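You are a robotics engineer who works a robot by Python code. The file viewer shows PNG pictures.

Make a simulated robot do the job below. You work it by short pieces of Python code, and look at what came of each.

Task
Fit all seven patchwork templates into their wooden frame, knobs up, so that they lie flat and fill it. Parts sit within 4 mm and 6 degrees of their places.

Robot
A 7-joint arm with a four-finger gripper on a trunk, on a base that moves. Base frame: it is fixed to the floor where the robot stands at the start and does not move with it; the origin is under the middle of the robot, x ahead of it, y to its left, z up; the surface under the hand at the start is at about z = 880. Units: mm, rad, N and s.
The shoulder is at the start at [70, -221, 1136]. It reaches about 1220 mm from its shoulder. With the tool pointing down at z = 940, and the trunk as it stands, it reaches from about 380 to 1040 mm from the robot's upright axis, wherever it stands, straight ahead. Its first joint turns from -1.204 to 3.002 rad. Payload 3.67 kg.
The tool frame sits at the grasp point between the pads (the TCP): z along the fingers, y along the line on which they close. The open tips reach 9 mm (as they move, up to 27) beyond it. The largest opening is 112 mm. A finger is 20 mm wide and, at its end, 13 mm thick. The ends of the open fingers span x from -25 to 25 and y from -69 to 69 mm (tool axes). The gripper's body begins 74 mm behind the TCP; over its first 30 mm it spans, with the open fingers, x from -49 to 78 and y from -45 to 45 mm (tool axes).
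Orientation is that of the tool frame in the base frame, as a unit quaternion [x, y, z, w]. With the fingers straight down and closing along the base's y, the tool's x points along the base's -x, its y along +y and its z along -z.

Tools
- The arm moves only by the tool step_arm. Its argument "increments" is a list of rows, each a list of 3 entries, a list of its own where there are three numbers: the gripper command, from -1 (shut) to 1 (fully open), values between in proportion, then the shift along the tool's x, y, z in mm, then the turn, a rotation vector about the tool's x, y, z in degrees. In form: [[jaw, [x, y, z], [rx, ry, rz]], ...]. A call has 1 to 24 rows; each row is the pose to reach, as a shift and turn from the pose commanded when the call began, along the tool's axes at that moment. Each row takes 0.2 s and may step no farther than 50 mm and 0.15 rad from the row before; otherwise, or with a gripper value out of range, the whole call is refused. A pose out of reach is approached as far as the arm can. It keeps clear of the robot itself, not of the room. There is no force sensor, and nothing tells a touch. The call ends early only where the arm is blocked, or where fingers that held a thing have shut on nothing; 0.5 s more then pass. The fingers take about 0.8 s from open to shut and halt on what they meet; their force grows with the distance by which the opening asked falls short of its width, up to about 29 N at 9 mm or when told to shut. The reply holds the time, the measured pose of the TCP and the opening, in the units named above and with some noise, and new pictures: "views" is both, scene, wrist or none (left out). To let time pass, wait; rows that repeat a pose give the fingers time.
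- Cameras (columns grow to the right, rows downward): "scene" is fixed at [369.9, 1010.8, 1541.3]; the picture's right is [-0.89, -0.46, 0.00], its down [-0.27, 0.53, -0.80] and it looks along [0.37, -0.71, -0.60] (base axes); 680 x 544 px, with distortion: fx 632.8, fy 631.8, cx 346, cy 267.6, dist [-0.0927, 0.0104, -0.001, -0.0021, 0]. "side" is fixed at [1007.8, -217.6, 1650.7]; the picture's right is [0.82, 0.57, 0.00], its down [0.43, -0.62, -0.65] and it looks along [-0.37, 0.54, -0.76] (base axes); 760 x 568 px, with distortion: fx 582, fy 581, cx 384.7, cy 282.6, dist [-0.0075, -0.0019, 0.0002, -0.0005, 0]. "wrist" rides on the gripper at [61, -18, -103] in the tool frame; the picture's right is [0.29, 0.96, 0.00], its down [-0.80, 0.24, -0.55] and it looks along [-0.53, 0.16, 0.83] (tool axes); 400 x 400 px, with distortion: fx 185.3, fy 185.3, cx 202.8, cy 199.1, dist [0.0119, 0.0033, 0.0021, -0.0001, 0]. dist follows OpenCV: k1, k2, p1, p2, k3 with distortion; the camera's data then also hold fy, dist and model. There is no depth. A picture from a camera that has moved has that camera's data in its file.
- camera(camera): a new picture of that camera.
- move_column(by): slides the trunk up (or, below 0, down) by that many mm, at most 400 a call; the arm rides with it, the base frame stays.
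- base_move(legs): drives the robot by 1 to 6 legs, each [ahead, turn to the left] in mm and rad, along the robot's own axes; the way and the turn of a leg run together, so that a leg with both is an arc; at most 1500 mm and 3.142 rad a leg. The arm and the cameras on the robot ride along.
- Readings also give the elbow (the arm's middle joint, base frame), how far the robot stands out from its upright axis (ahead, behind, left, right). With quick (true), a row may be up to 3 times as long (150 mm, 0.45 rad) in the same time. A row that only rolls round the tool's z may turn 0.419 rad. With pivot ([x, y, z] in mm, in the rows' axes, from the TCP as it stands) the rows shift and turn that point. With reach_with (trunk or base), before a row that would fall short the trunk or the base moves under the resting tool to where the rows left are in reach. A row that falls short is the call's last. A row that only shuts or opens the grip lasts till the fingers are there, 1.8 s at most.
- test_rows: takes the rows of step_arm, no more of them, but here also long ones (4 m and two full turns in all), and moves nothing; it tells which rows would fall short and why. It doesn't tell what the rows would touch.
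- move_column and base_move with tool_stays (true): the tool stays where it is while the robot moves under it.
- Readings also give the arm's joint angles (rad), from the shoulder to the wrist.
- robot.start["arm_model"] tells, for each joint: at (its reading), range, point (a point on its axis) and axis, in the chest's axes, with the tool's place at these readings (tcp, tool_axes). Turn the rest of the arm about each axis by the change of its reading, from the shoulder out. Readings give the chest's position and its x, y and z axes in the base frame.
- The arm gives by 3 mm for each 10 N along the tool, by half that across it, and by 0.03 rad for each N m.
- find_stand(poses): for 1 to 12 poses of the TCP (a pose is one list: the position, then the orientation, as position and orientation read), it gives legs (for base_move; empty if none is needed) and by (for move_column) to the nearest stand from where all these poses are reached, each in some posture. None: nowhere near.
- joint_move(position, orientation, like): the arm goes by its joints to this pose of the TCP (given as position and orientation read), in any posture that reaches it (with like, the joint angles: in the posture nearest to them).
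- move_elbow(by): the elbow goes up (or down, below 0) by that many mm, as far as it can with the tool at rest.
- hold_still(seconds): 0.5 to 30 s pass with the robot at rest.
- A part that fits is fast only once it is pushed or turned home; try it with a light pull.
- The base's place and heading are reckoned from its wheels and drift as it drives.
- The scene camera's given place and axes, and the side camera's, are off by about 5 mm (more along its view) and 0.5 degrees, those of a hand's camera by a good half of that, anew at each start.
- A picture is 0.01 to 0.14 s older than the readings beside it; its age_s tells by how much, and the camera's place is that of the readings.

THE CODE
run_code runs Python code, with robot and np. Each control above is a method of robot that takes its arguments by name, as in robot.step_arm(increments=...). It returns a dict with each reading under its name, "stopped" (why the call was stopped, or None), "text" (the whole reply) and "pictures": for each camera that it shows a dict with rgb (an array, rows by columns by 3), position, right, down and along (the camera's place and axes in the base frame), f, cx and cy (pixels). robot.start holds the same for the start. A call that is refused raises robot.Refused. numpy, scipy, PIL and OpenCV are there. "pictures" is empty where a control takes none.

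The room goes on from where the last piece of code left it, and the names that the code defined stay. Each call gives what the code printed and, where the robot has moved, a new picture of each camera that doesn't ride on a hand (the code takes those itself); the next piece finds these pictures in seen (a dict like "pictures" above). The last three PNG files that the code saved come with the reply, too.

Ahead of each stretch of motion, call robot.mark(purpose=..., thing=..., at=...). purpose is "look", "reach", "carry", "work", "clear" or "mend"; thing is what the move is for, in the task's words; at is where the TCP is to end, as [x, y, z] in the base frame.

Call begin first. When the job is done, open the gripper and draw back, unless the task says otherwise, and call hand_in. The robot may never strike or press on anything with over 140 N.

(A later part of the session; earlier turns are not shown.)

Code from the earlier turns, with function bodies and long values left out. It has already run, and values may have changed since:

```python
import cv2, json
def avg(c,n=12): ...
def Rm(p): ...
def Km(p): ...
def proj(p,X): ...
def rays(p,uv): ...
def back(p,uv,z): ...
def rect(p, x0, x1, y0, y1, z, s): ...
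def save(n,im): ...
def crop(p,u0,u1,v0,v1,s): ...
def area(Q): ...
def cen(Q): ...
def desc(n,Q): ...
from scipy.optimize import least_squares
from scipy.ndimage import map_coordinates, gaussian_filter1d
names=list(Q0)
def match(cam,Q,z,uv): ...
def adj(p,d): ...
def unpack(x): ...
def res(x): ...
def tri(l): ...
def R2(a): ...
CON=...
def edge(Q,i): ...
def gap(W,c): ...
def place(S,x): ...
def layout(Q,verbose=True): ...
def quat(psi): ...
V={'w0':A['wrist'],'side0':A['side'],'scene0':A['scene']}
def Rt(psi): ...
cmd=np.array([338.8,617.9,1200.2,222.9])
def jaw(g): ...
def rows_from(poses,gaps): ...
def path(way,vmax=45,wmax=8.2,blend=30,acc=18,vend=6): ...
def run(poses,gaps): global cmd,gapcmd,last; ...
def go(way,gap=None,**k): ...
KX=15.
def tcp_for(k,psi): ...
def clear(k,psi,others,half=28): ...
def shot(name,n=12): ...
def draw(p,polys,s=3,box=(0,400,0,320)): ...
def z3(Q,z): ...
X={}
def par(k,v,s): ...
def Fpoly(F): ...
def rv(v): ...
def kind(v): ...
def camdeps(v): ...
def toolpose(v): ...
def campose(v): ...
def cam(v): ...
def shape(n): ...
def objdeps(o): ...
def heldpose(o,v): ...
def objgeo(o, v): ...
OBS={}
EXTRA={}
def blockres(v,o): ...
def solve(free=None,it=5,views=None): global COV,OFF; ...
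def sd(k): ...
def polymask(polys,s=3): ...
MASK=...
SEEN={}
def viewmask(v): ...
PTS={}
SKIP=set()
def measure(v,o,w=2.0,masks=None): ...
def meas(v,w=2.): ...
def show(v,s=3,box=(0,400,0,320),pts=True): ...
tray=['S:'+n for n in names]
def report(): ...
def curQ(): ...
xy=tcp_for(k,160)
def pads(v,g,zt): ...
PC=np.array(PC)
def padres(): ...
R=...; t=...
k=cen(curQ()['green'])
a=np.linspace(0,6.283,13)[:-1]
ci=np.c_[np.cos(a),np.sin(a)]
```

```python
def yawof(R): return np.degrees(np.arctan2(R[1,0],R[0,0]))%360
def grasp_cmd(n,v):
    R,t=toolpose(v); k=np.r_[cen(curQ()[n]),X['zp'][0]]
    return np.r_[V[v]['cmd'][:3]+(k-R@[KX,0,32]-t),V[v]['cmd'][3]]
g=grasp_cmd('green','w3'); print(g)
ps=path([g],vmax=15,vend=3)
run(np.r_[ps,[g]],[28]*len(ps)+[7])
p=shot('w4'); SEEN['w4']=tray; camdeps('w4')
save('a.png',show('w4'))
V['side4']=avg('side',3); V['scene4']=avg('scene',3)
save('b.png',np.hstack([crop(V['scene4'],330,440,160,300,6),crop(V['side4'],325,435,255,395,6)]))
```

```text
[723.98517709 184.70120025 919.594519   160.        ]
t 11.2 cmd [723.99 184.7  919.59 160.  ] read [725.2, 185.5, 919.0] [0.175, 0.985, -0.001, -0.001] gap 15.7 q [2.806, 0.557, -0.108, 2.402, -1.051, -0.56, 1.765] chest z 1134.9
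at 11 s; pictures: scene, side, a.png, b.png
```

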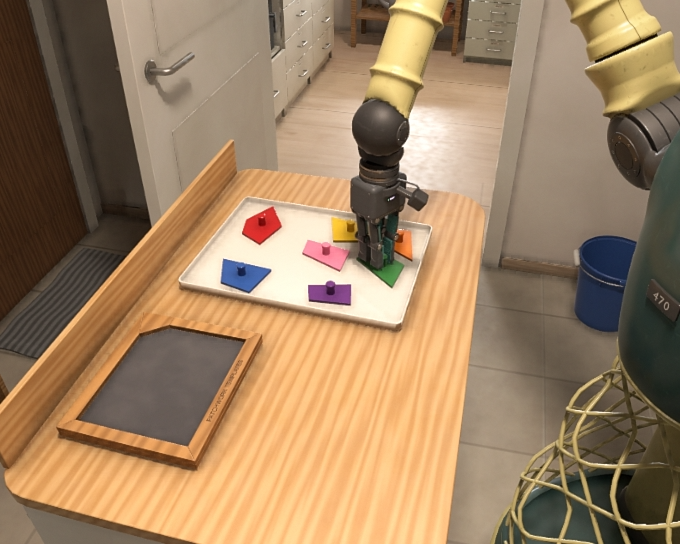

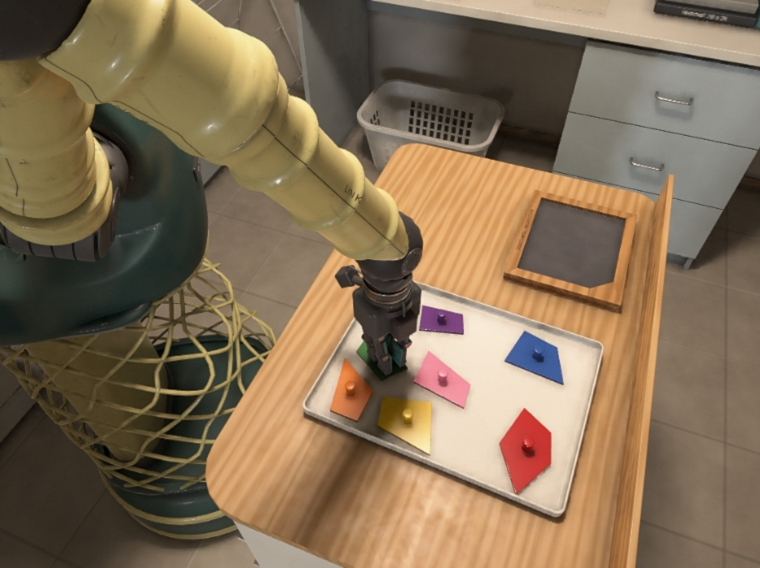

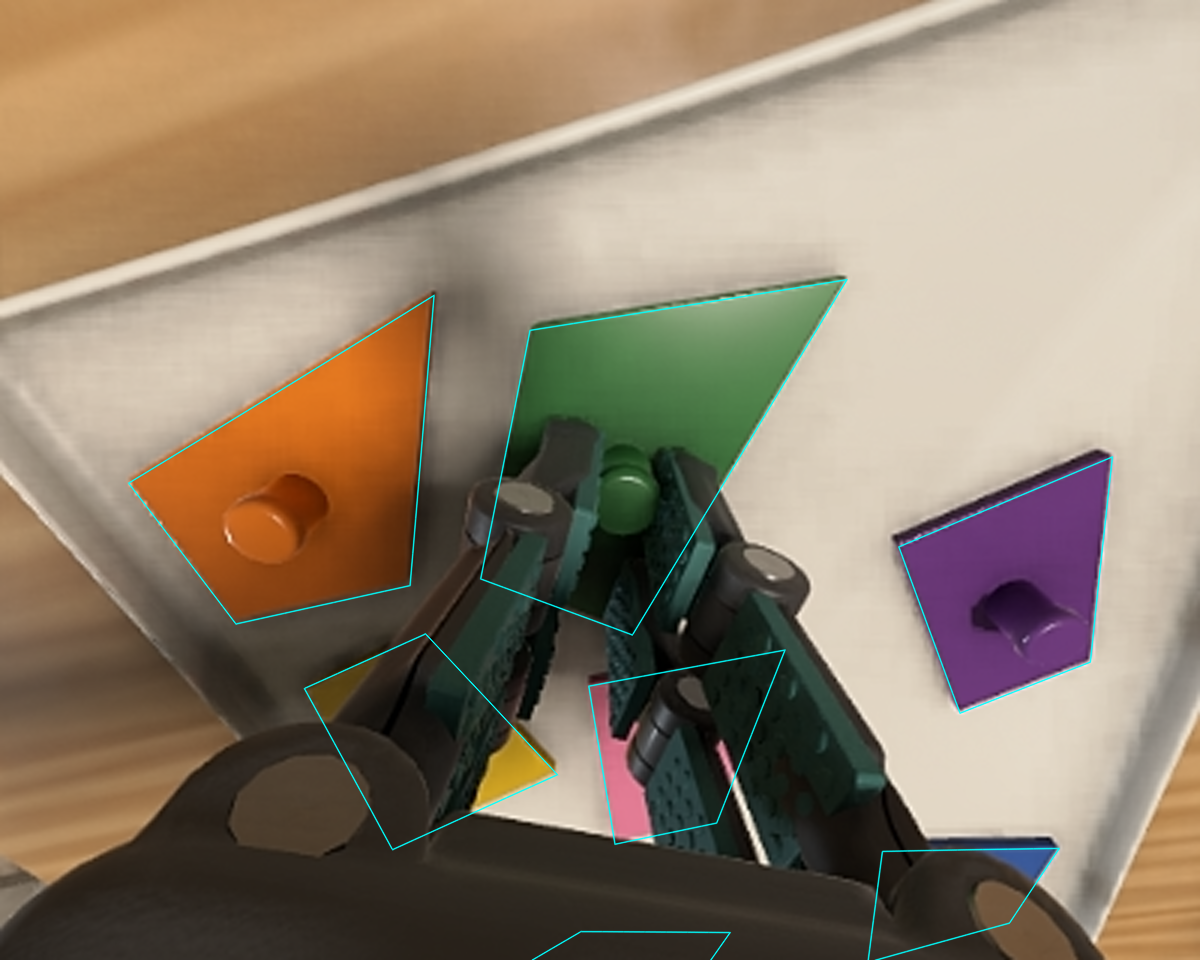

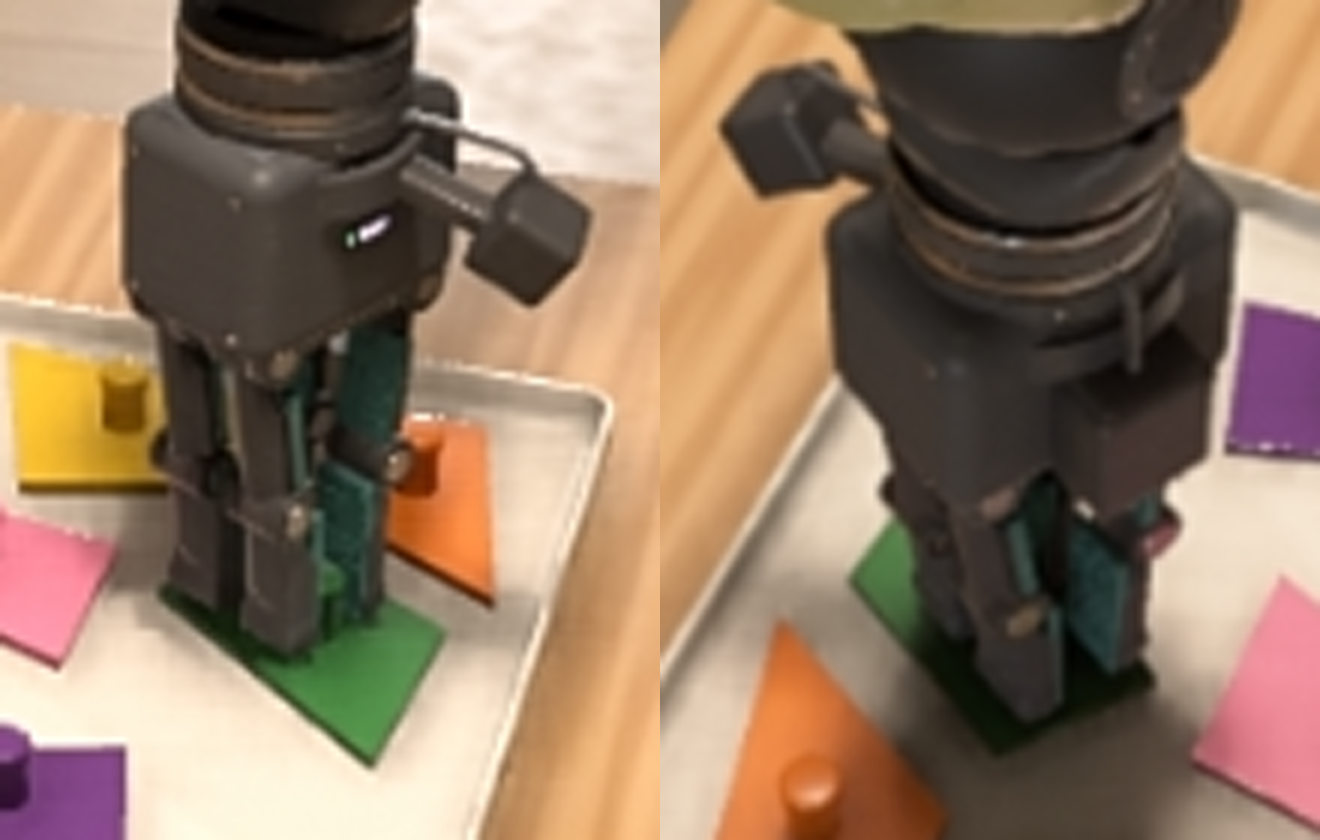

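```python
MASK[15]=polymask([[(0,920),(130,830),(185,765),(250,728),(328,718),(465,545),(463,495),(485,478),(518,473),(545,413),(585,415),(603,430),(660,445),(690,448),(718,465),(750,538),(795,550),(814,585),(802,618),(890,750),(893,780),(935,845),(1000,850),(1070,905),(1110,960),(1200,1100),(1200,1200),(0,1200)]])
def hold(n,v):
    o='H:'+n; SEEN[v]=[k for k in tray]; camdeps(v); meas(v,3); solve(['v:'+v],views=[v]); R,t=toolpose(v)
    tray.remove('S:'+n); OBS.pop((v,'S:'+n),None)
    par(o,[*(R.T@(np.r_[cen(curQ()[n]),X['zp'][0]]-t)),np.radians(180-yawof(R)),0,0],[2,2,2,.05,.02,.02])
    SEEN[v]=tray+[o]; meas(v,2)
    EXTRA['flat'+n]=(camdeps(v)+[o,'zp'],lambda:(objgeo(o,v)[0][:,2]-X['zp'][0])/.35)
    solve(it=3); meas(v,1.5); print(solve(it=3),o,X[o][:3].round(2),np.degrees(X[o][3:]).round(2),'off',(toolpose(v)[1]-V[v]['cmd'][:3]).round(2))
hold('green','w4'); S,T,W=layout(curQ())
def ztop(): return X['zf'][0]-X['dep'][0]+X['th'][0]
def open_cmd(o,tg,dz):
    h=X[o]; psi=180+np.degrees(tg[2]-h[3]); return np.r_[np.r_[tg[:2],ztop()+dz]-Rt(psi)@h[:3],psi]
c=open_cmd('H:green',T['green'],35); print(c)
robot.mark(purpose='carry',thing='green template',at=[float(v) for v in open_cmd('H:green',T['green'],0)[:3]])
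go([cmd+[0,0,65,0],[c[0]-12,c[1]-35,985,c[3]-1],c],blend=35)
p=shot('w5'); SEEN['w5']=['F','H:green']; camdeps('w5')
save('a.png',show('w5'))
```

```text
(np.float64(0.7496340599578438), np.float64(0.36666633273937843)) H:green [14.17  0.01 32.38] [19.85  0.1  -0.19] off [ 0.53  0.44 -0.35]
gaps [0.68 0.81] rms 0.18
purple [918.  604.5] -95.8
blue [810.1 632.8] 12.9
green [884.  659.1] 40.1
pink [813.6 561.5] -80.4
orange [840.5 500.9] -88.1
yellow [868.2 578. ] -94.6
red [913.  523.6] -60.7
[897.29710474 663.95518712 962.91911171 200.24394434]
t 14.9 cmd [897.3  663.96 962.92 200.24] read [896.3, 665.1, 961.3] [-0.175, 0.984, -0.001, -0.001] gap 15.2 q [2.08, 0.239, 0.634, 1.196, -0.735, -1.14, 0.913] chest z 1135.1
at 15 s; pictures: scene, side, a.png
```

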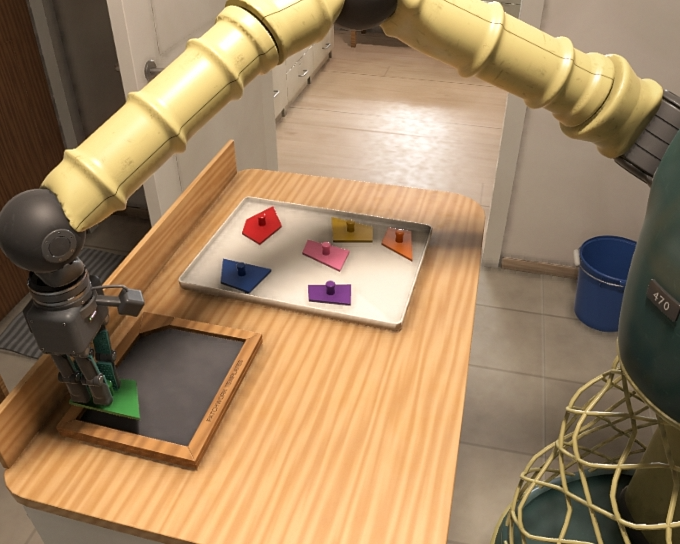

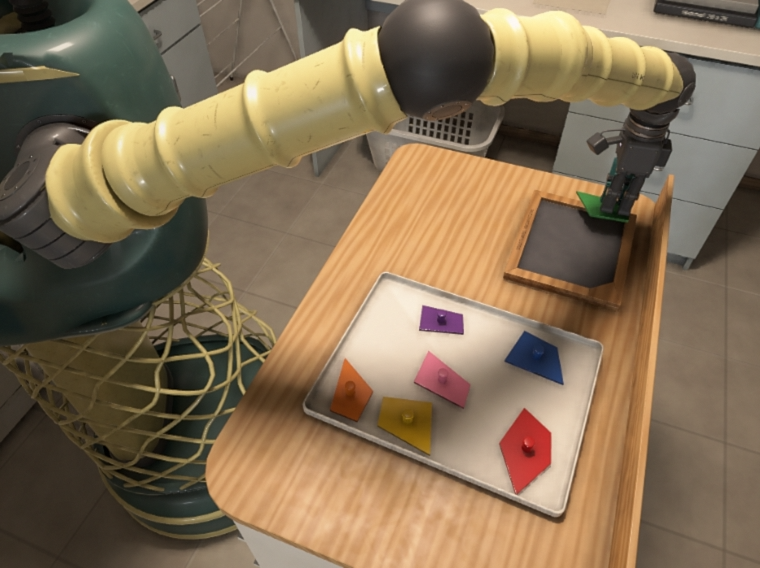

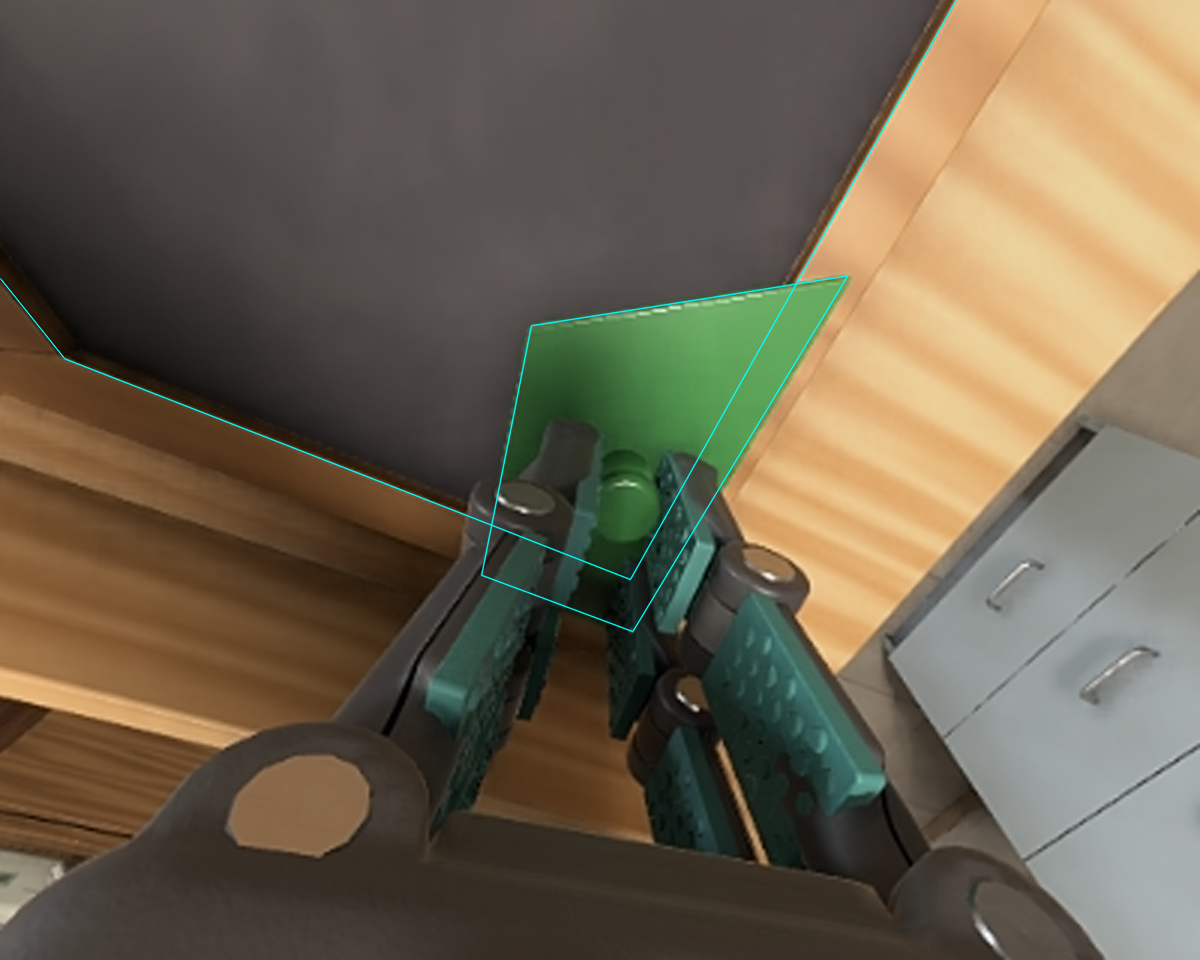

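```python
def rehold(n,tag,prev,v,objs,sig=[1.5,1,.3,.02,.012,.012]):
    o='H:%s:%s'%(n,tag); par(o,X[prev],[9,9,9,1,1,1]); sig=np.array(sig)
    EXTRA[o]=([o,prev],lambda:(X[o]-X[prev])/sig); SEEN[v]=objs+[o]; camdeps(v)
    meas(v,4); solve([o,'v:'+v],views=[v]); meas(v,2); solve(it=3); meas(v,1.5)
    print(solve(it=2),o,X[o][:3].round(2),np.degrees(X[o][3:]).round(2),'off',(toolpose(v)[1]-V[v]['cmd'][:3]).round(2),'dv',X['v:'+v].round(4))
    return o
o=rehold('green','a','H:green','w5',['F']); report(); S,T,W=layout(curQ())
def resid(v):
    for k in SEEN[v]:
        if (v,k) in OBS: print(k,OBS[v,k][0],OBS[v,k][1],(blockres(v,k)*OBS[v,k][3]).round(2))
resid('w5'); resid('w4')
save('a.png',show('w5',4,(0,340,0,250)))
save('b.png',np.hstack([crop(V['w4'],150,290,80,260,5),crop(V['w5'],150,290,80,260,5)]))
```

```text
(np.float64(0.7568842903038675), np.float64(0.3718889084707502)) H:green:a [10.16  0.12 31.88] [19.74  0.57  0.05] off [-0.05  0.25 -1.41] dv [ 0.1857  0.2131 -0.353   0.0002 -0.0001  0.0004]
odo [ 0.9219 -0.7617 -0.0051] [1.107 1.409 0.002]
mount [ 0.4285  0.331   2.7685 -0.0018  0.     -0.0001] [0.181 0.183 0.527 0.001 0.001 0.001]
zp [887.3103] [0.764]
th [3.9743] [0.139]
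zf [898.3924] [0.762]
dep [6.3501] [0.187]
F [808.2299 462.6808   0.216  159.9682 200.0687  35.0199  29.8149] [0.586 0.569 0.002 0.337 0.39  0.547 0.436]
b:side [-0.0126] [0.036]
b:scene [-0.0559] [0.033]
b:wrist [-0.0309] [0.03]
gaps [0.68 0.78] rms 0.18
purple [917.6 604. ] -95.8
blue [809.9 632.3] 12.9
green [883.7 658.5] 40.1
pink [813.3 561.1] -80.4
orange [840.1 500.5] -88.1
yellow [867.9 577.5] -94.6
red [912.6 523.2] -60.8
F [1 1 2 2 2 2 3 3 3 3] [0 0 0 0 1 1 0 0 1 1] [ 0.    0.02  0.02 -0.08 -0.01  0.23 -0.13  0.08  0.03  0.15]
H:green:a [0 0 2 2] [0 0 0 0] [ 0.08  0.05  0.15 -0.04]
S:purple [0 0 1 1 2 2 3 3] [1 1 0 0 0 0 1 1] [-0.05 -0.05  0.08  0.17 -0.08  0.   -0.02  0.03]
S:blue [2 2 3 3] [0 0 1 1] [ 0.02 -0.01  0.02  0.14]
S:orange [0 0 1 1 2 2 3 3] [0 0 0 0 1 1 0 0] [-0.11 -0.09 -0.04 -0.11 -0.15 -0.09 -0.02  0.03]
S:yellow [3 3] [1 1] [-0.23 -0.28]
H:green [0 0 2 2 3 3] [0 0 0 0 1 1] [-0.04 -0.06 -0.07 -0.02 -0.04  0.04]
at 15 s; pictures: a.png, b.png
```

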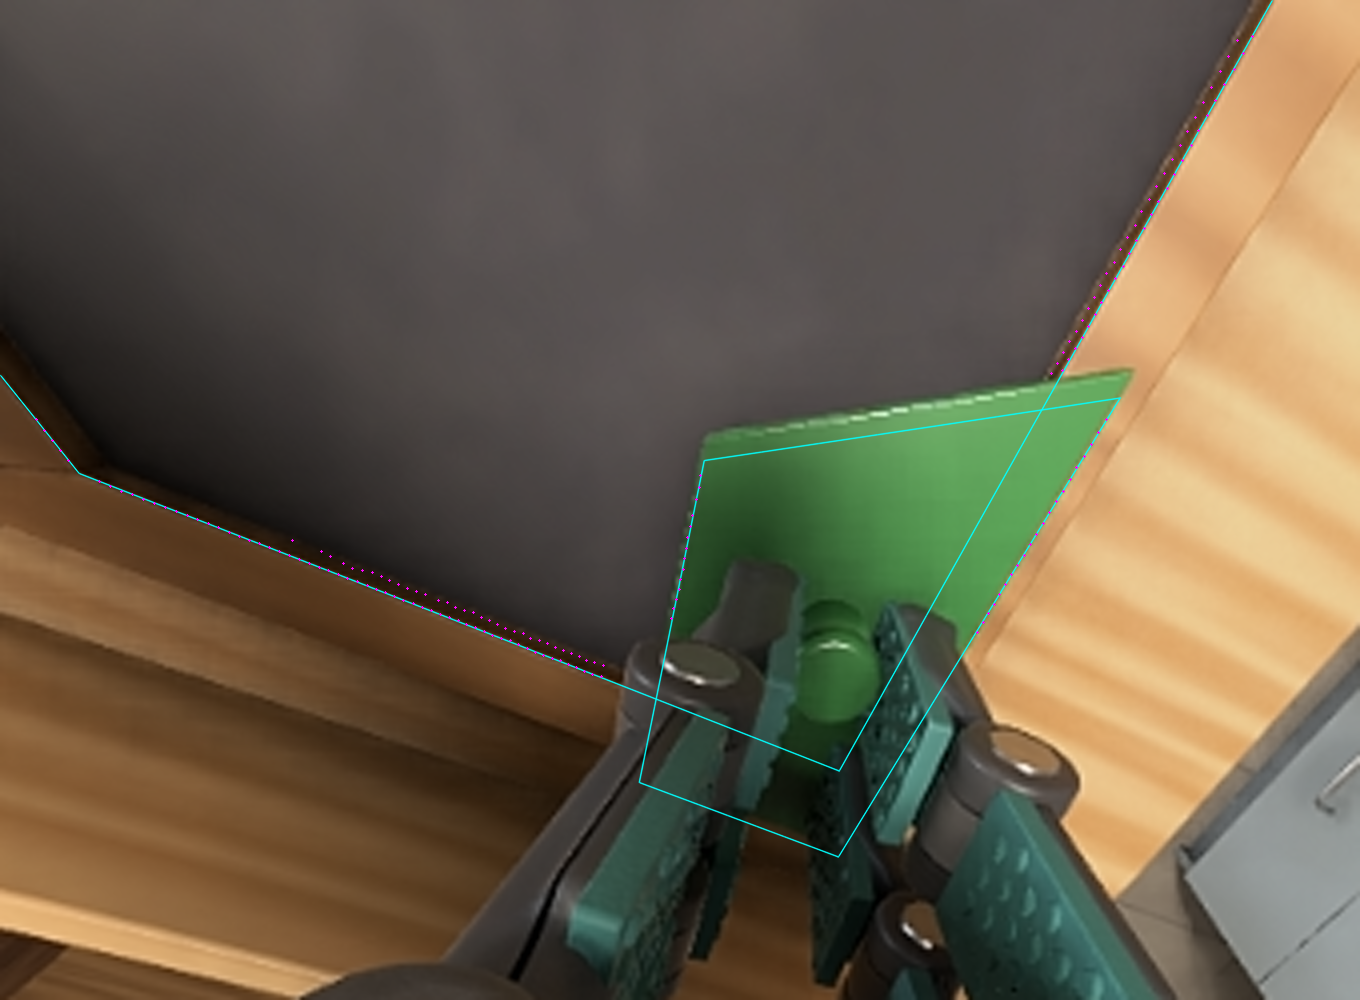

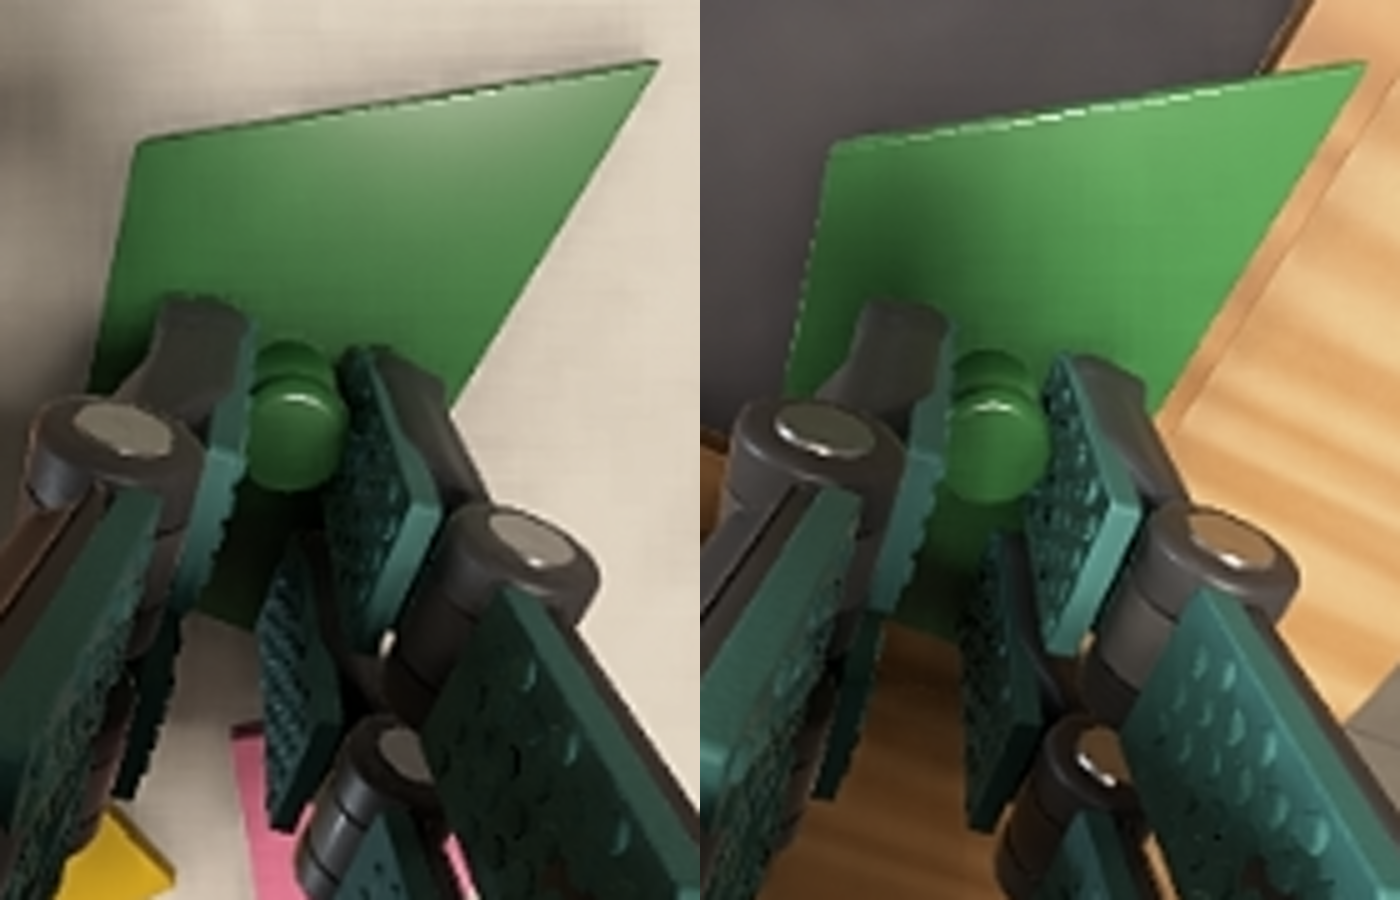

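```python
o=rehold('green','a','H:green','w5',['F'],sig=[2,1,3,.03,.08,.08]); print(sd(o)); resid('w5')
save('a.png',show('w5',6,(130,310,70,240)))
a=crop(V['w4'],150,280,125,250,5.5); b=crop(V['w5'],150,280,125,250,5.5)
def eg(a):
    g=np.log(a.mean(2).clip(0)+8); return np.clip(np.hypot(*np.gradient(g))*5000,0,255)
save('b.png',cv2.resize(np.dstack([eg(a),eg(b),eg(b)]),None,fx=1.7,fy=1.7))
V['side5']=avg('side',3); V['scene5']=avg('scene',3)
G=[objgeo(o,'w5')[0],objgeo('F','w5')[0]]
save('c.png',np.hstack([draw(cam('scene5'),G,8,(55,155,350,440)),draw(cam('side5'),G,8,(565,650,160,250))]))
```

```text
(np.float64(0.7381720064434903), np.float64(0.34472789516237423)) H:green:a [13.92  0.18 30.33] [19.99  1.39 -0.29] off [-0.05  0.25 -1.43] dv [ 0.1915  0.2123 -0.3779  0.0002 -0.0001  0.0003]
[1.92414147 0.3270924  1.23229892 0.00692703 0.07250034 0.02332888]
F [1 1 2 2 2 2 3 3 3 3] [0 0 0 0 1 1 0 0 1 1] [ 0.02  0.    0.02 -0.08 -0.01  0.24 -0.11  0.06  0.05  0.14]
H:green:a [0 0 2 2] [0 0 0 0] [ 0.    0.    0.01 -0.01]
at 15 s; pictures: a.png, b.png, c.png
```

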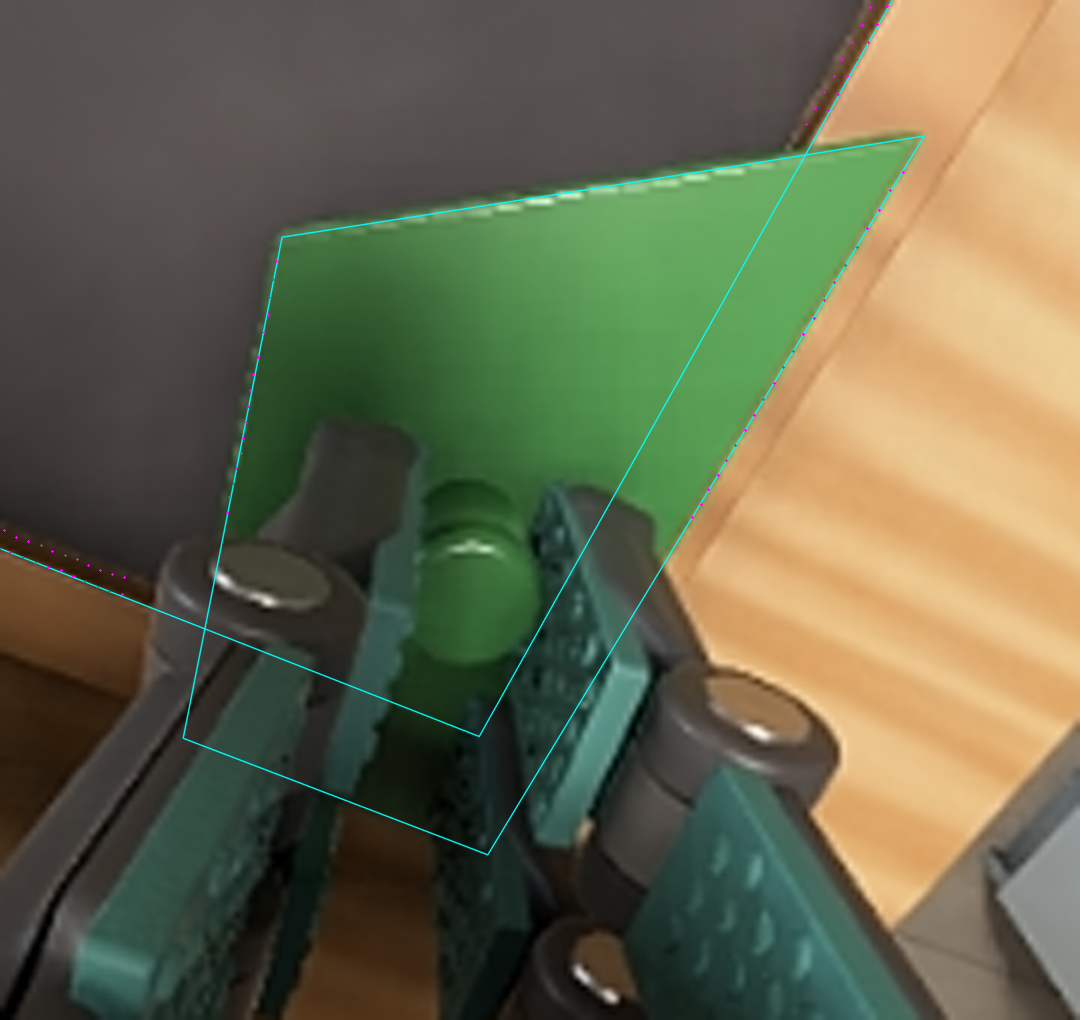

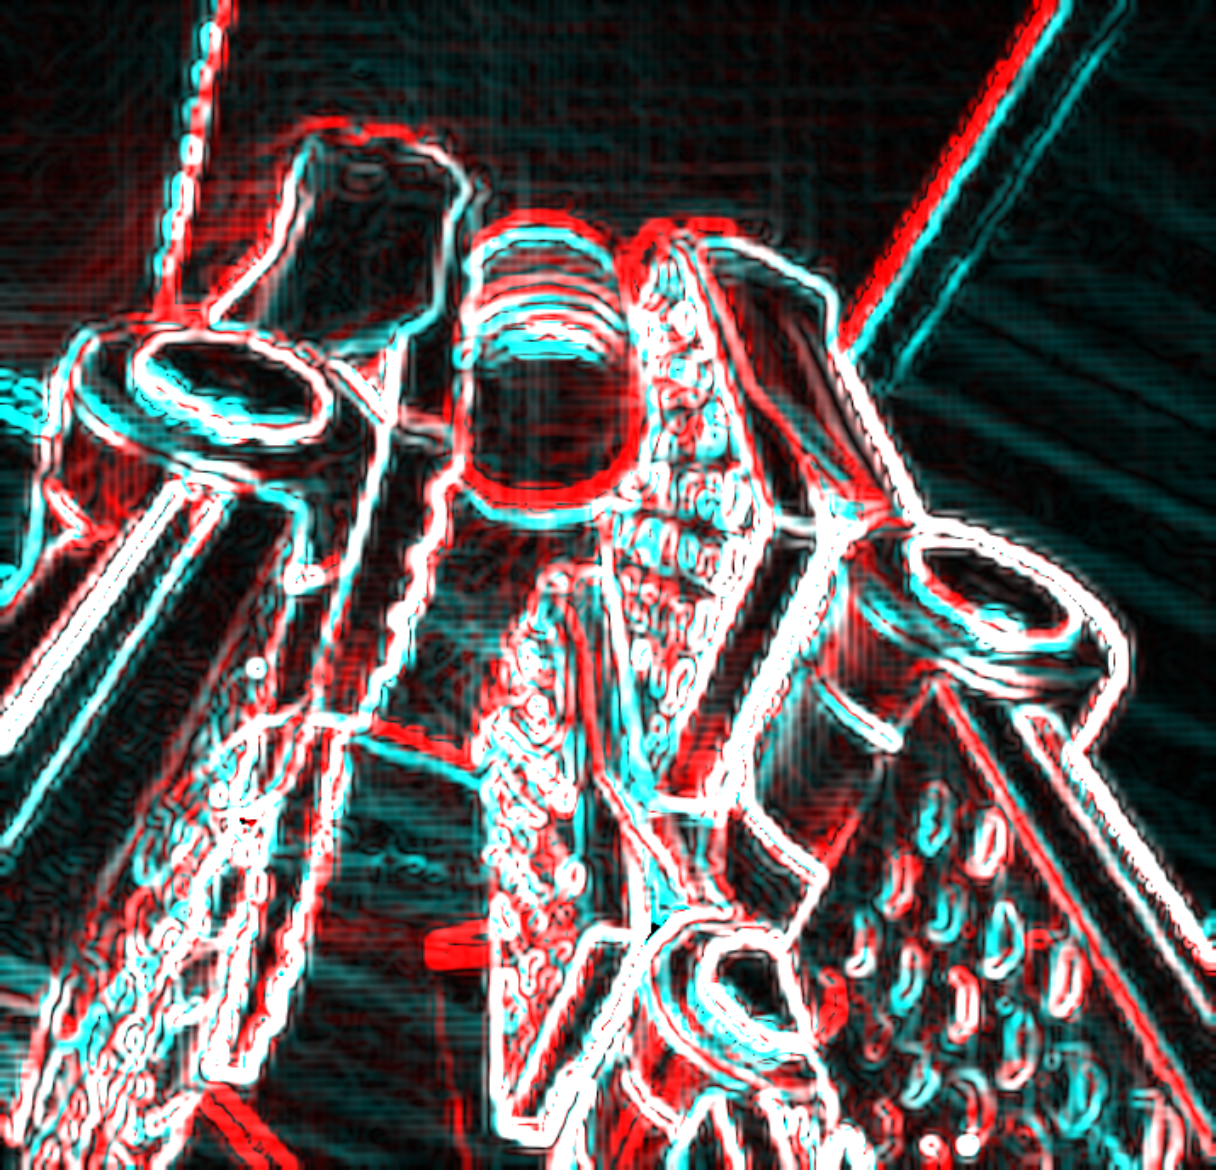

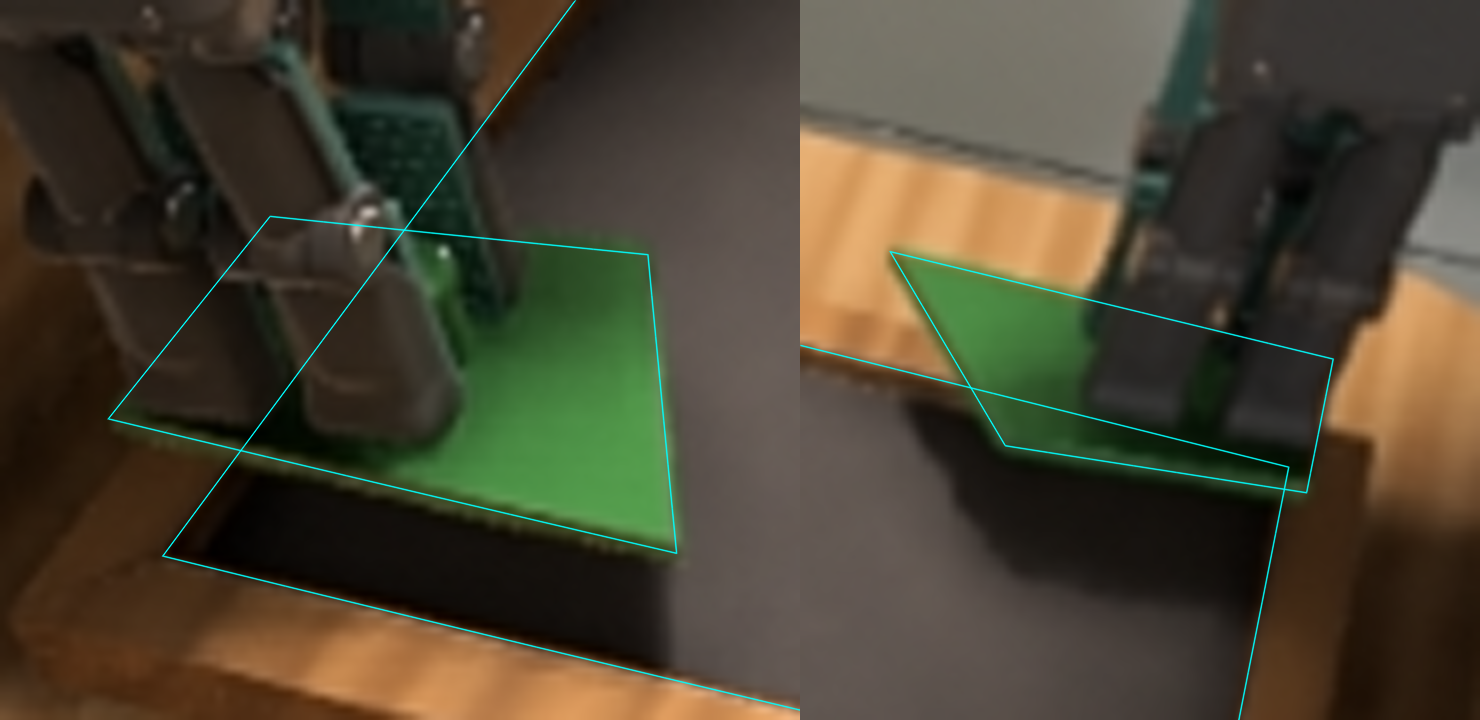

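```python
_camdeps0=camdeps; _toolpose0=toolpose; _viewmask0=viewmask
def camdeps(v): return _camdeps0(v)+(['v:'+V[v]['tool']] if 'tool' in V[v] else [])
def toolpose(v): return _toolpose0(V[v].get('tool',v))
SLIT=polymask([[(594,560),(612,560),(602,600),(600,730),(620,790),(635,825),(485,803),(535,725),(570,620),(580,600)]])
def viewmask(v):
    a,b=_viewmask0(v)
    if kind(v)=='wrist' and V[v].get('gap',112)<20: a=a&(1-SLIT)
    return a,b
def box(x0,x1,y0,y1,z0,z1): return np.array([[x,y,z] for x in(x0,x1) for y in(y0,y1) for z in(z0,z1)],float)
def link(fv,wv):
    V[fv]['tool']=wv; p=cam(fv); R,t=toolpose(wv); g=V[wv]['gap']/2; m=np.zeros(p['rgb'].shape[:2],np.uint8)
    for B in [box(-25,25,-g-13,g+13,-20,26.5),box(-29,29,-g-23,g+23,-80,-15),box(-52,45,-45,45,-400,-72),box(30,85,-38,5,-135,-85)]:
        cv2.fillConvexPoly(m,cv2.convexHull(np.round(proj(p,B@R.T+t)).astype(np.int32)),1)
    V[fv]['mask']=m
def measure(v,o,w=2.0,masks=None):
    p=cam(v); img=p['rgb']; Q,dn=objgeo(o,v); masks=masks or viewmask(v); m=masks[0 if o[0]=='H' else 1]; Hh,Ww=m.shape
    out=[]; pts=[]; R=Rm(p); ss=np.arange(-w-1.5,w+1.51,.125)
    others=[objgeo(k,v)[0][:,:2].astype(np.float32) for k in SEEN[v] if k[0]=='P' and k!=o]; Fp=Fpoly(X['F']).astype(np.float32)
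    for i in range(len(Q)):
        if (v,o,i) in SKIP: continue
        a,b=Q[i],Q[(i+1)%len(Q)]; t=(b-a)/np.linalg.norm(b-a); n=np.array([t[1],-t[0],0]); facing=(p['position']-a)@n>0
        for lev in ([0] if facing else [0,1]) if o=='F' else [int(facing)]:
            L=np.linalg.norm(b-a); Y=a+lev*dn+np.linspace(2.5,L-2.5,int(L*1.3))[:,None]*t; Y=Y[(Y-p['position'])@p['along']>50]
            if len(Y)<6: continue
            uv=proj(p,Y); ok=(uv[:,0]>8)&(uv[:,0]<Ww-9)&(uv[:,1]>8)&(uv[:,1]<Hh-9); Y=Y[ok];uv=uv[ok]
            ok=m[np.round(uv[:,1]).astype(int),np.round(uv[:,0]).astype(int)]==0; Y=Y[ok];uv=uv[ok]
            if len(Y)<8: continue
            tt=proj(p,Y+t)-uv; tt/=np.linalg.norm(tt,axis=1)[:,None]; nn=np.c_[tt[:,1],-tt[:,0]]; nn*=np.sign(((proj(p,Y+n)-uv)*nn).sum(1))[:,None]
            side=np.abs(((proj(p,Y+dn)-uv)*nn).sum(1)).mean()
            if o=='F' and lev==1 and side<2: continue
            if o[0]!='S' and not (o=='F' and lev==0):
                zt=ztop(); ok=np.ones(len(Y),bool); sg=-1 if o=='F' else 1
                for q in others:
                    D=np.array([[cv2.pointPolygonTest(q,(float(x),float(y)),False)<0 for x,y in back(p,uv+nn*sg*dd,z)[:,:2]] for dd in [0,3.] for z in [zt,zt-X['th'][0]]])
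                    ok&=D.all(0)|((~D).all(0)&(o[0]=='H')&(Q[:,2].mean()>zt+4))
                if o!='F':
                    D=np.array([[cv2.pointPolygonTest(Fp,(float(x),float(y)),False)>0 for x,y in back(p,uv+nn*dd,z)[:,:2]] for dd in [0,3.] for z in [X['zf'][0],X['zf'][0]-X['dep'][0]]])
                    ok&=D.all(0)|((~D).all(0)&(o[0]=='H')&(Q[:,2].mean()>zt+6))
                if ok.sum()<8: continue
                Y=Y[ok];uv=uv[ok];nn=nn[ok]
            if o=='F' and lev==0 and (facing or side<3):
                ok=np.ones(len(Y),bool)
                for q in others: ok&=np.array([cv2.pointPolygonTest(q,(float(x),float(y)),True)<-2 for x,y in back(p,uv-nn*3,ztop())[:,:2]])
                if ok.sum()<8: continue
                Y=Y[ok];uv=uv[ok];nn=nn[ok]
            G=uv[:,None]+ss[None,:,None]*nn[:,None]
            pr=np.stack([map_coordinates(img[...,c],[G[...,1],G[...,0]],order=1) for c in range(3)],-1)
            if o[0] in 'HP': pr=gaussian_filter1d(pr,2.5,axis=0,mode='nearest')
            ci=pr[:,:6].mean(1); co=pr[:,-6:].mean(1)
            if o=='F': wv=np.tile([1.,0,-.5] if lev==0 else [.3,0,-1.],(len(Y),1))
            elif o[0]=='S':
                u=ci/np.linalg.norm(ci,axis=1)[:,None]; wv=co-(co*u).sum(1)[:,None]*u; wv/=np.linalg.norm(wv,axis=1)[:,None]+1e-6
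            else:
                if facing and side>1.6: ci=pr[:,np.abs(ss+min(side/2,1.3))<.2].mean(1)
                wv=co-ci; wv/=np.linalg.norm(wv,axis=1)[:,None]+1e-6
            ft=(pr*wv[:,None]).sum(-1); gr=gaussian_filter1d(ft,5,axis=1,order=1,mode='nearest')*8; j=gr.argmax(1); d=ss[j]
            ok=(np.abs(d)<=w)&(gr.max(1)>3)
            if ok.sum()<8: continue
            e=(uv+d[:,None]*nn)[ok]; rr=rays(p,e)@R.T; xy=rr[:,:2]/rr[:,2:]*p['f']
            t2=xy[-1]-xy[0]; Lp=np.linalg.norm(t2)
            if Lp<5: continue
            t2/=Lp; n2=np.array([t2[1],-t2[0]]); s=xy@t2; h=xy@n2; ii,jj=np.triu_indices(len(s),3)
            sl=np.median((h[jj]-h[ii])/(s[jj]-s[ii]+1e-9)); ic=np.median(h-sl*s); k=np.abs(h-sl*s-ic)<.55
            if k.sum()<8 or k.sum()<.5*len(Y): continue
            sl,ic=np.polyfit(s[k],h[k],1); rm=np.std(h[k]-sl*s[k]-ic); sg=np.sqrt(.12**2+(rm**2+.02)*8/Lp)
            if o=='F' and (lev==1 or (not facing and side<2)): sg*=2
            le=lev
            if o[0] in 'HP' and facing: sg=np.hypot(sg,.25*min(side,2.5)); le=.75
            for sv in [s[k].mean()-s[k].std(),s[k].mean()+s[k].std()]: out.append((i,le,np.r_[(sv*t2+(sl*sv+ic)*n2)/p['f'],1],sg,float(o[0]=='S')))
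            pts+=list(e[k])
    OBS.pop((v,o),None); PTS[(v,o)]=pts
    if out: OBS[(v,o)]=[np.array(z) for z in zip(*out)]
def rehold(n,tag,prev,v,objs,sig=[1.5,.7,3,.02,.03,.03],fixed=('side','scene')):
    o='H:%s:%s'%(n,tag); par(o,X[prev],[9,9,9,1,1,1]); sig=np.array(sig)
    EXTRA[o]=([o,prev],lambda:(X[o]-X[prev])/sig); SEEN[v]=objs+[o]; camdeps(v); vs=[v]
    meas(v,3.5); solve([o,'v:'+v],views=[v]); meas(v,2); solve([o,'v:'+v],views=[v])
    for c in fixed:
        fv=c+v[1:]
        if fv not in V: V[fv]=avg(c,4)
        SEEN[fv]=objs+[o]; link(fv,v); meas(fv,1.5); vs.append(fv)
    solve(it=2)
    for k in vs: meas(k,1.3)
    print(solve(it=2),o,X[o][:3].round(2),np.degrees(X[o][3:]).round(2),'sd',sd(o).round(3),'off',(toolpose(v)[1]-V[v]['cmd'][:3]).round(2),'dv',X['v:'+v].round(4))
    return o
o=rehold('green','a','H:green','w5',['F'])
for v in ['w5','side5','scene5']: resid(v)
save('a.png',show('w5',6,(130,310,70,240)))
save('c.png',np.hstack([show('scene5',8,(55,155,350,440)),show('side5',8,(565,650,160,250))]))
```

```text
(np.float64(0.7362131756433898), np.float64(0.37602043830068127)) H:green:a [13.79  0.17 29.64] [20.25  0.46  0.24] sd [0.229 0.144 0.614 0.004 0.008 0.005] off [-0.13  0.23 -1.12] dv [ 0.1049  0.1951 -0.0602  0.0005  0.0001  0.0005]
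F [1 1 2 2 2 2 3 3 3 3] [0 0 0 0 1 1 0 0 1 1] [ 0.06  0.03  0.01 -0.12 -0.01  0.25 -0.1   0.05  0.15  0.19]
H:green:a [0 0 1 1 2 2 3 3] [0.   0.   0.   0.   0.   0.   0.75 0.75] [ 0.11 -0.25  0.06  0.02 -0.06 -0.02 -0.22  0.23]
F [0 0 1 1 2 2 3 3 3 3 4 4] [0 0 0 0 0 0 0 0 1 1 0 0] [-0.04 -0.03  0.08  0.03  0.07  0.01 -0.03 -0.04  0.12  0.07  0.08 -0.1 ]
H:green:a [0 0 2 2 3 3] [0.75 0.75 0.   0.   0.75 0.75] [0.27 0.42 0.13 0.07 0.14 0.29]
F [0 0 0 0 1 1 1 1 2 2 2 2 3 3 4 4] [0 0 1 1 0 0 1 1 0 0 1 1 0 0 0 0] [ 0.03  0.03  0.05  0.03  0.08  0.02 -0.37 -0.57 -0.1   0.17 -0.12 -0.29 -0.03  0.    0.12 -0.1 ]
H:green:a [0 0 2 2 3 3] [0.   0.   0.75 0.75 0.75 0.75] [0.01 0.15 0.41 0.53 0.01 0.03]
at 15 s; pictures: a.png, c.png
```

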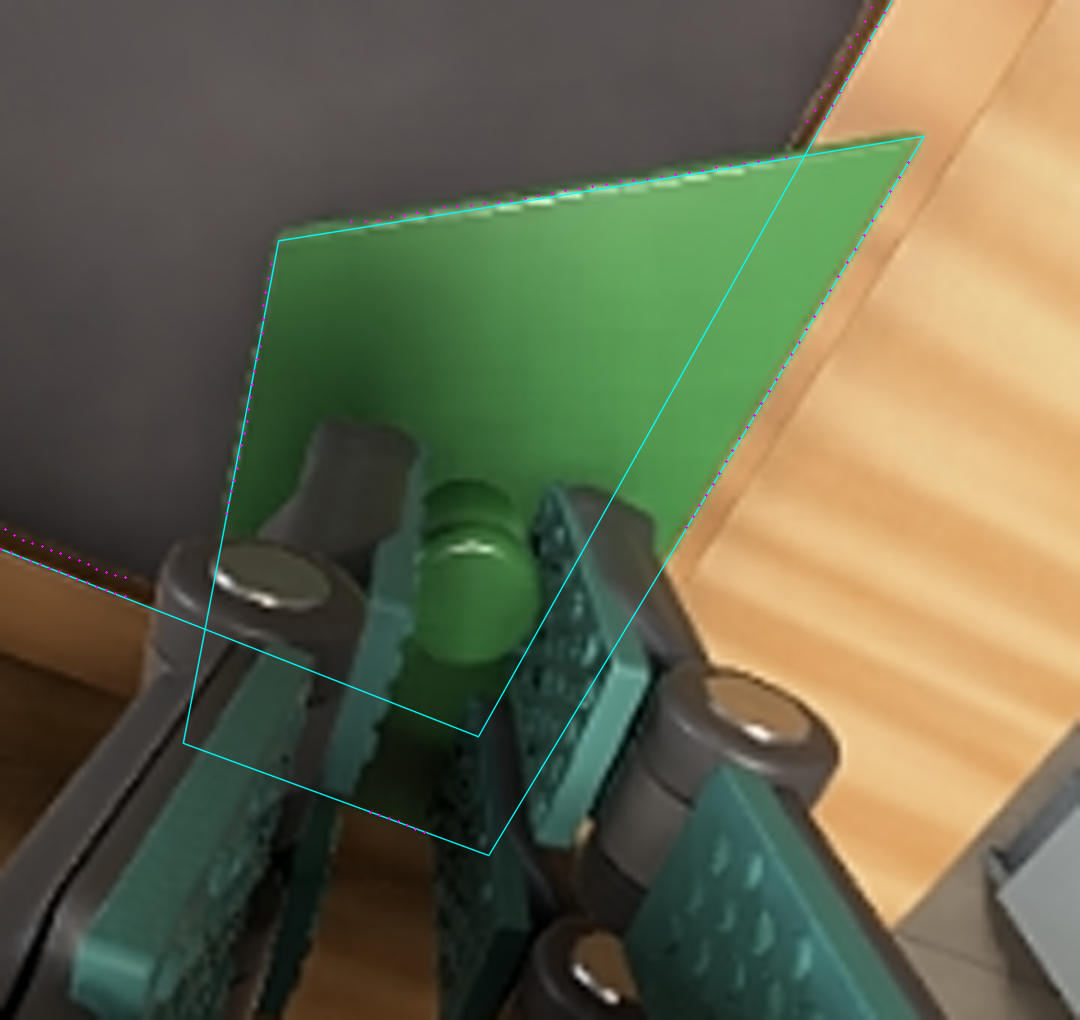

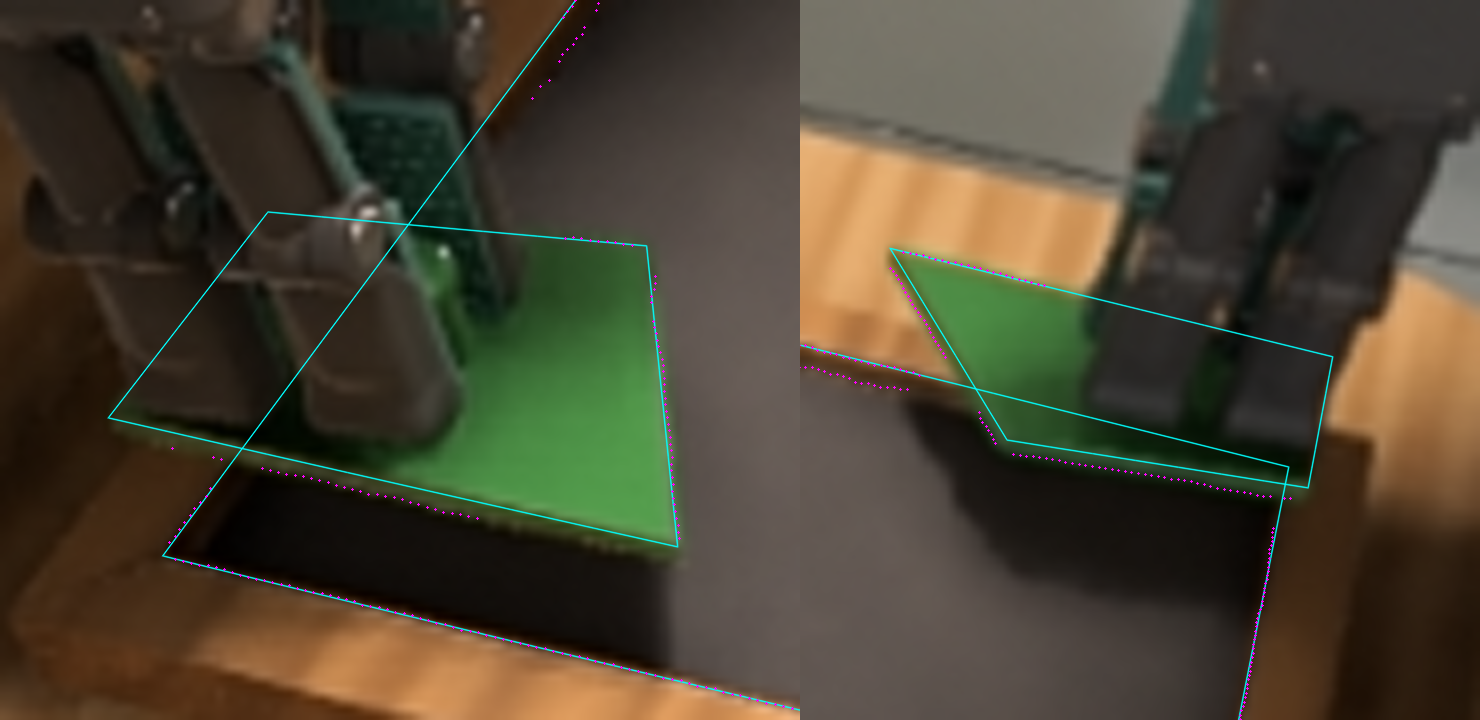

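```python
_measure1=measure
def measure(v,o,w=2.0,masks=None):
    _measure1(v,o,w,masks)
    if (v,o) in OBS and o[0] in 'HP': OBS[v,o][1]=np.where(OBS[v,o][1]>0,.95,0.)
for v in ['w5','side5','scene5']: meas(v,1.3)
solve(it=2); print(X[o].round(3))
placed={}
def worldpolys():
    w={n:place(shape(n),X[k]) for n,k in placed.items()}; w['frame']=Fpoly(X['F']); return w
def cons(n): return [c for c in CON if (c[0]==n and (c[2] in placed or c[2]=='frame')) or (c[2]==n and c[0] in placed)]
def target(n,gs):
    S_,T_,_=layout(curQ(),False); w=worldpolys(); cs=cons(n); gs=np.broadcast_to(gs,len(cs))
    def r(x):
        w[n]=place(shape(n),x); return np.concatenate([gap(w,c)-g for c,g in zip(cs,gs)])
    s=least_squares(r,T_[n]); return s.x
def gaps_at(n,x):
    w=worldpolys(); w[n]=place(shape(n),x); return [(c[2] if c[0]==n else c[0],c[3] if c[0]==n else c[1],gap(w,c).round(2).tolist()) for c in cons(n)]
def cur(o,v):
    R,c=heldpose(o,v); return np.r_[c[:2],np.arctan2(R[1,0],R[0,0])],c[2]-ztop()
def servo(o,v,tg,dz):
    R,t=toolpose(v); x,z=cur(o,v); da=(tg[2]-x[2]+np.pi)%(2*np.pi)-np.pi
    t2=np.r_[tg[:2],ztop()+dz]-rv([0,0,da])@R@X[o][:3]
    return V[v]['cmd']+np.r_[t2-t,np.degrees(da)]
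def state(n,o,v):
    x,z=cur(o,v); print('at',x[:2].round(2),np.degrees(x[2]).round(2),'dz',round(z,2),'corners dz',(objgeo(o,v)[0][:,2]-ztop()).round(1),gaps_at(n,x))
state('green',o,'w5')
tg=target('green',2.0); print(tg,gaps_at('green',tg))
c=servo(o,'w5',tg,1.5); print(c)
go([c+[0,0,14,0],c],vmax=12,vend=3,blend=6)
p=shot('w6'); o=rehold('green','b',o,'w6',['F']); state('green',o,'w6')
save('a.png',show('w6',6,(130,310,70,240)))
save('c.png',np.hstack([show('scene6',8,(55,155,360,450)),show('side6',8,(565,650,170,260))]))
```

```text
[13.72   0.168 29.617  0.353  0.008  0.005]
at [884.2  659.61] 40.56 dz 36.51 corners dz [36.4 36.  36.4 37.1] [('frame', 2, [0.13, 0.37]), ('frame', 3, [-0.22, 0.31])]
[882.91679689 657.29313362   0.70255139] [('frame', 2, [2.01, 1.99]), ('frame', 3, [2.0, 2.0])]
[896.03413153 661.56600241 927.9076907  199.94084734]
t 16.1 cmd [896.03 661.57 927.91 199.94] read [893.5, 664.0, 927.2] [-0.177, 0.984, -0.001, 0.0] gap 15.2 q [2.049, 0.241, 0.628, 1.213, -0.756, -1.098, 0.927] chest z 1135.0
(np.float64(0.7197325262139134), np.float64(0.3558712322071511)) H:green:b [13.87 -0.25 27.93] [20.13  2.96  1.34] sd [0.261 0.153 0.938 0.005 0.023 0.017] off [-1.88  0.38 -0.37] dv [ 0.8656  0.0547 -0.9015  0.0001 -0.0003  0.0006]
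at [881.22 656.89] 40.44 dz 3.57 corners dz [2.7 1.1 3.4 6.5] [('frame', 2, [3.08, 3.21]), ('frame', 3, [1.83, 2.16])]
at 16 s; pictures: scene, side, a.png, c.png
```

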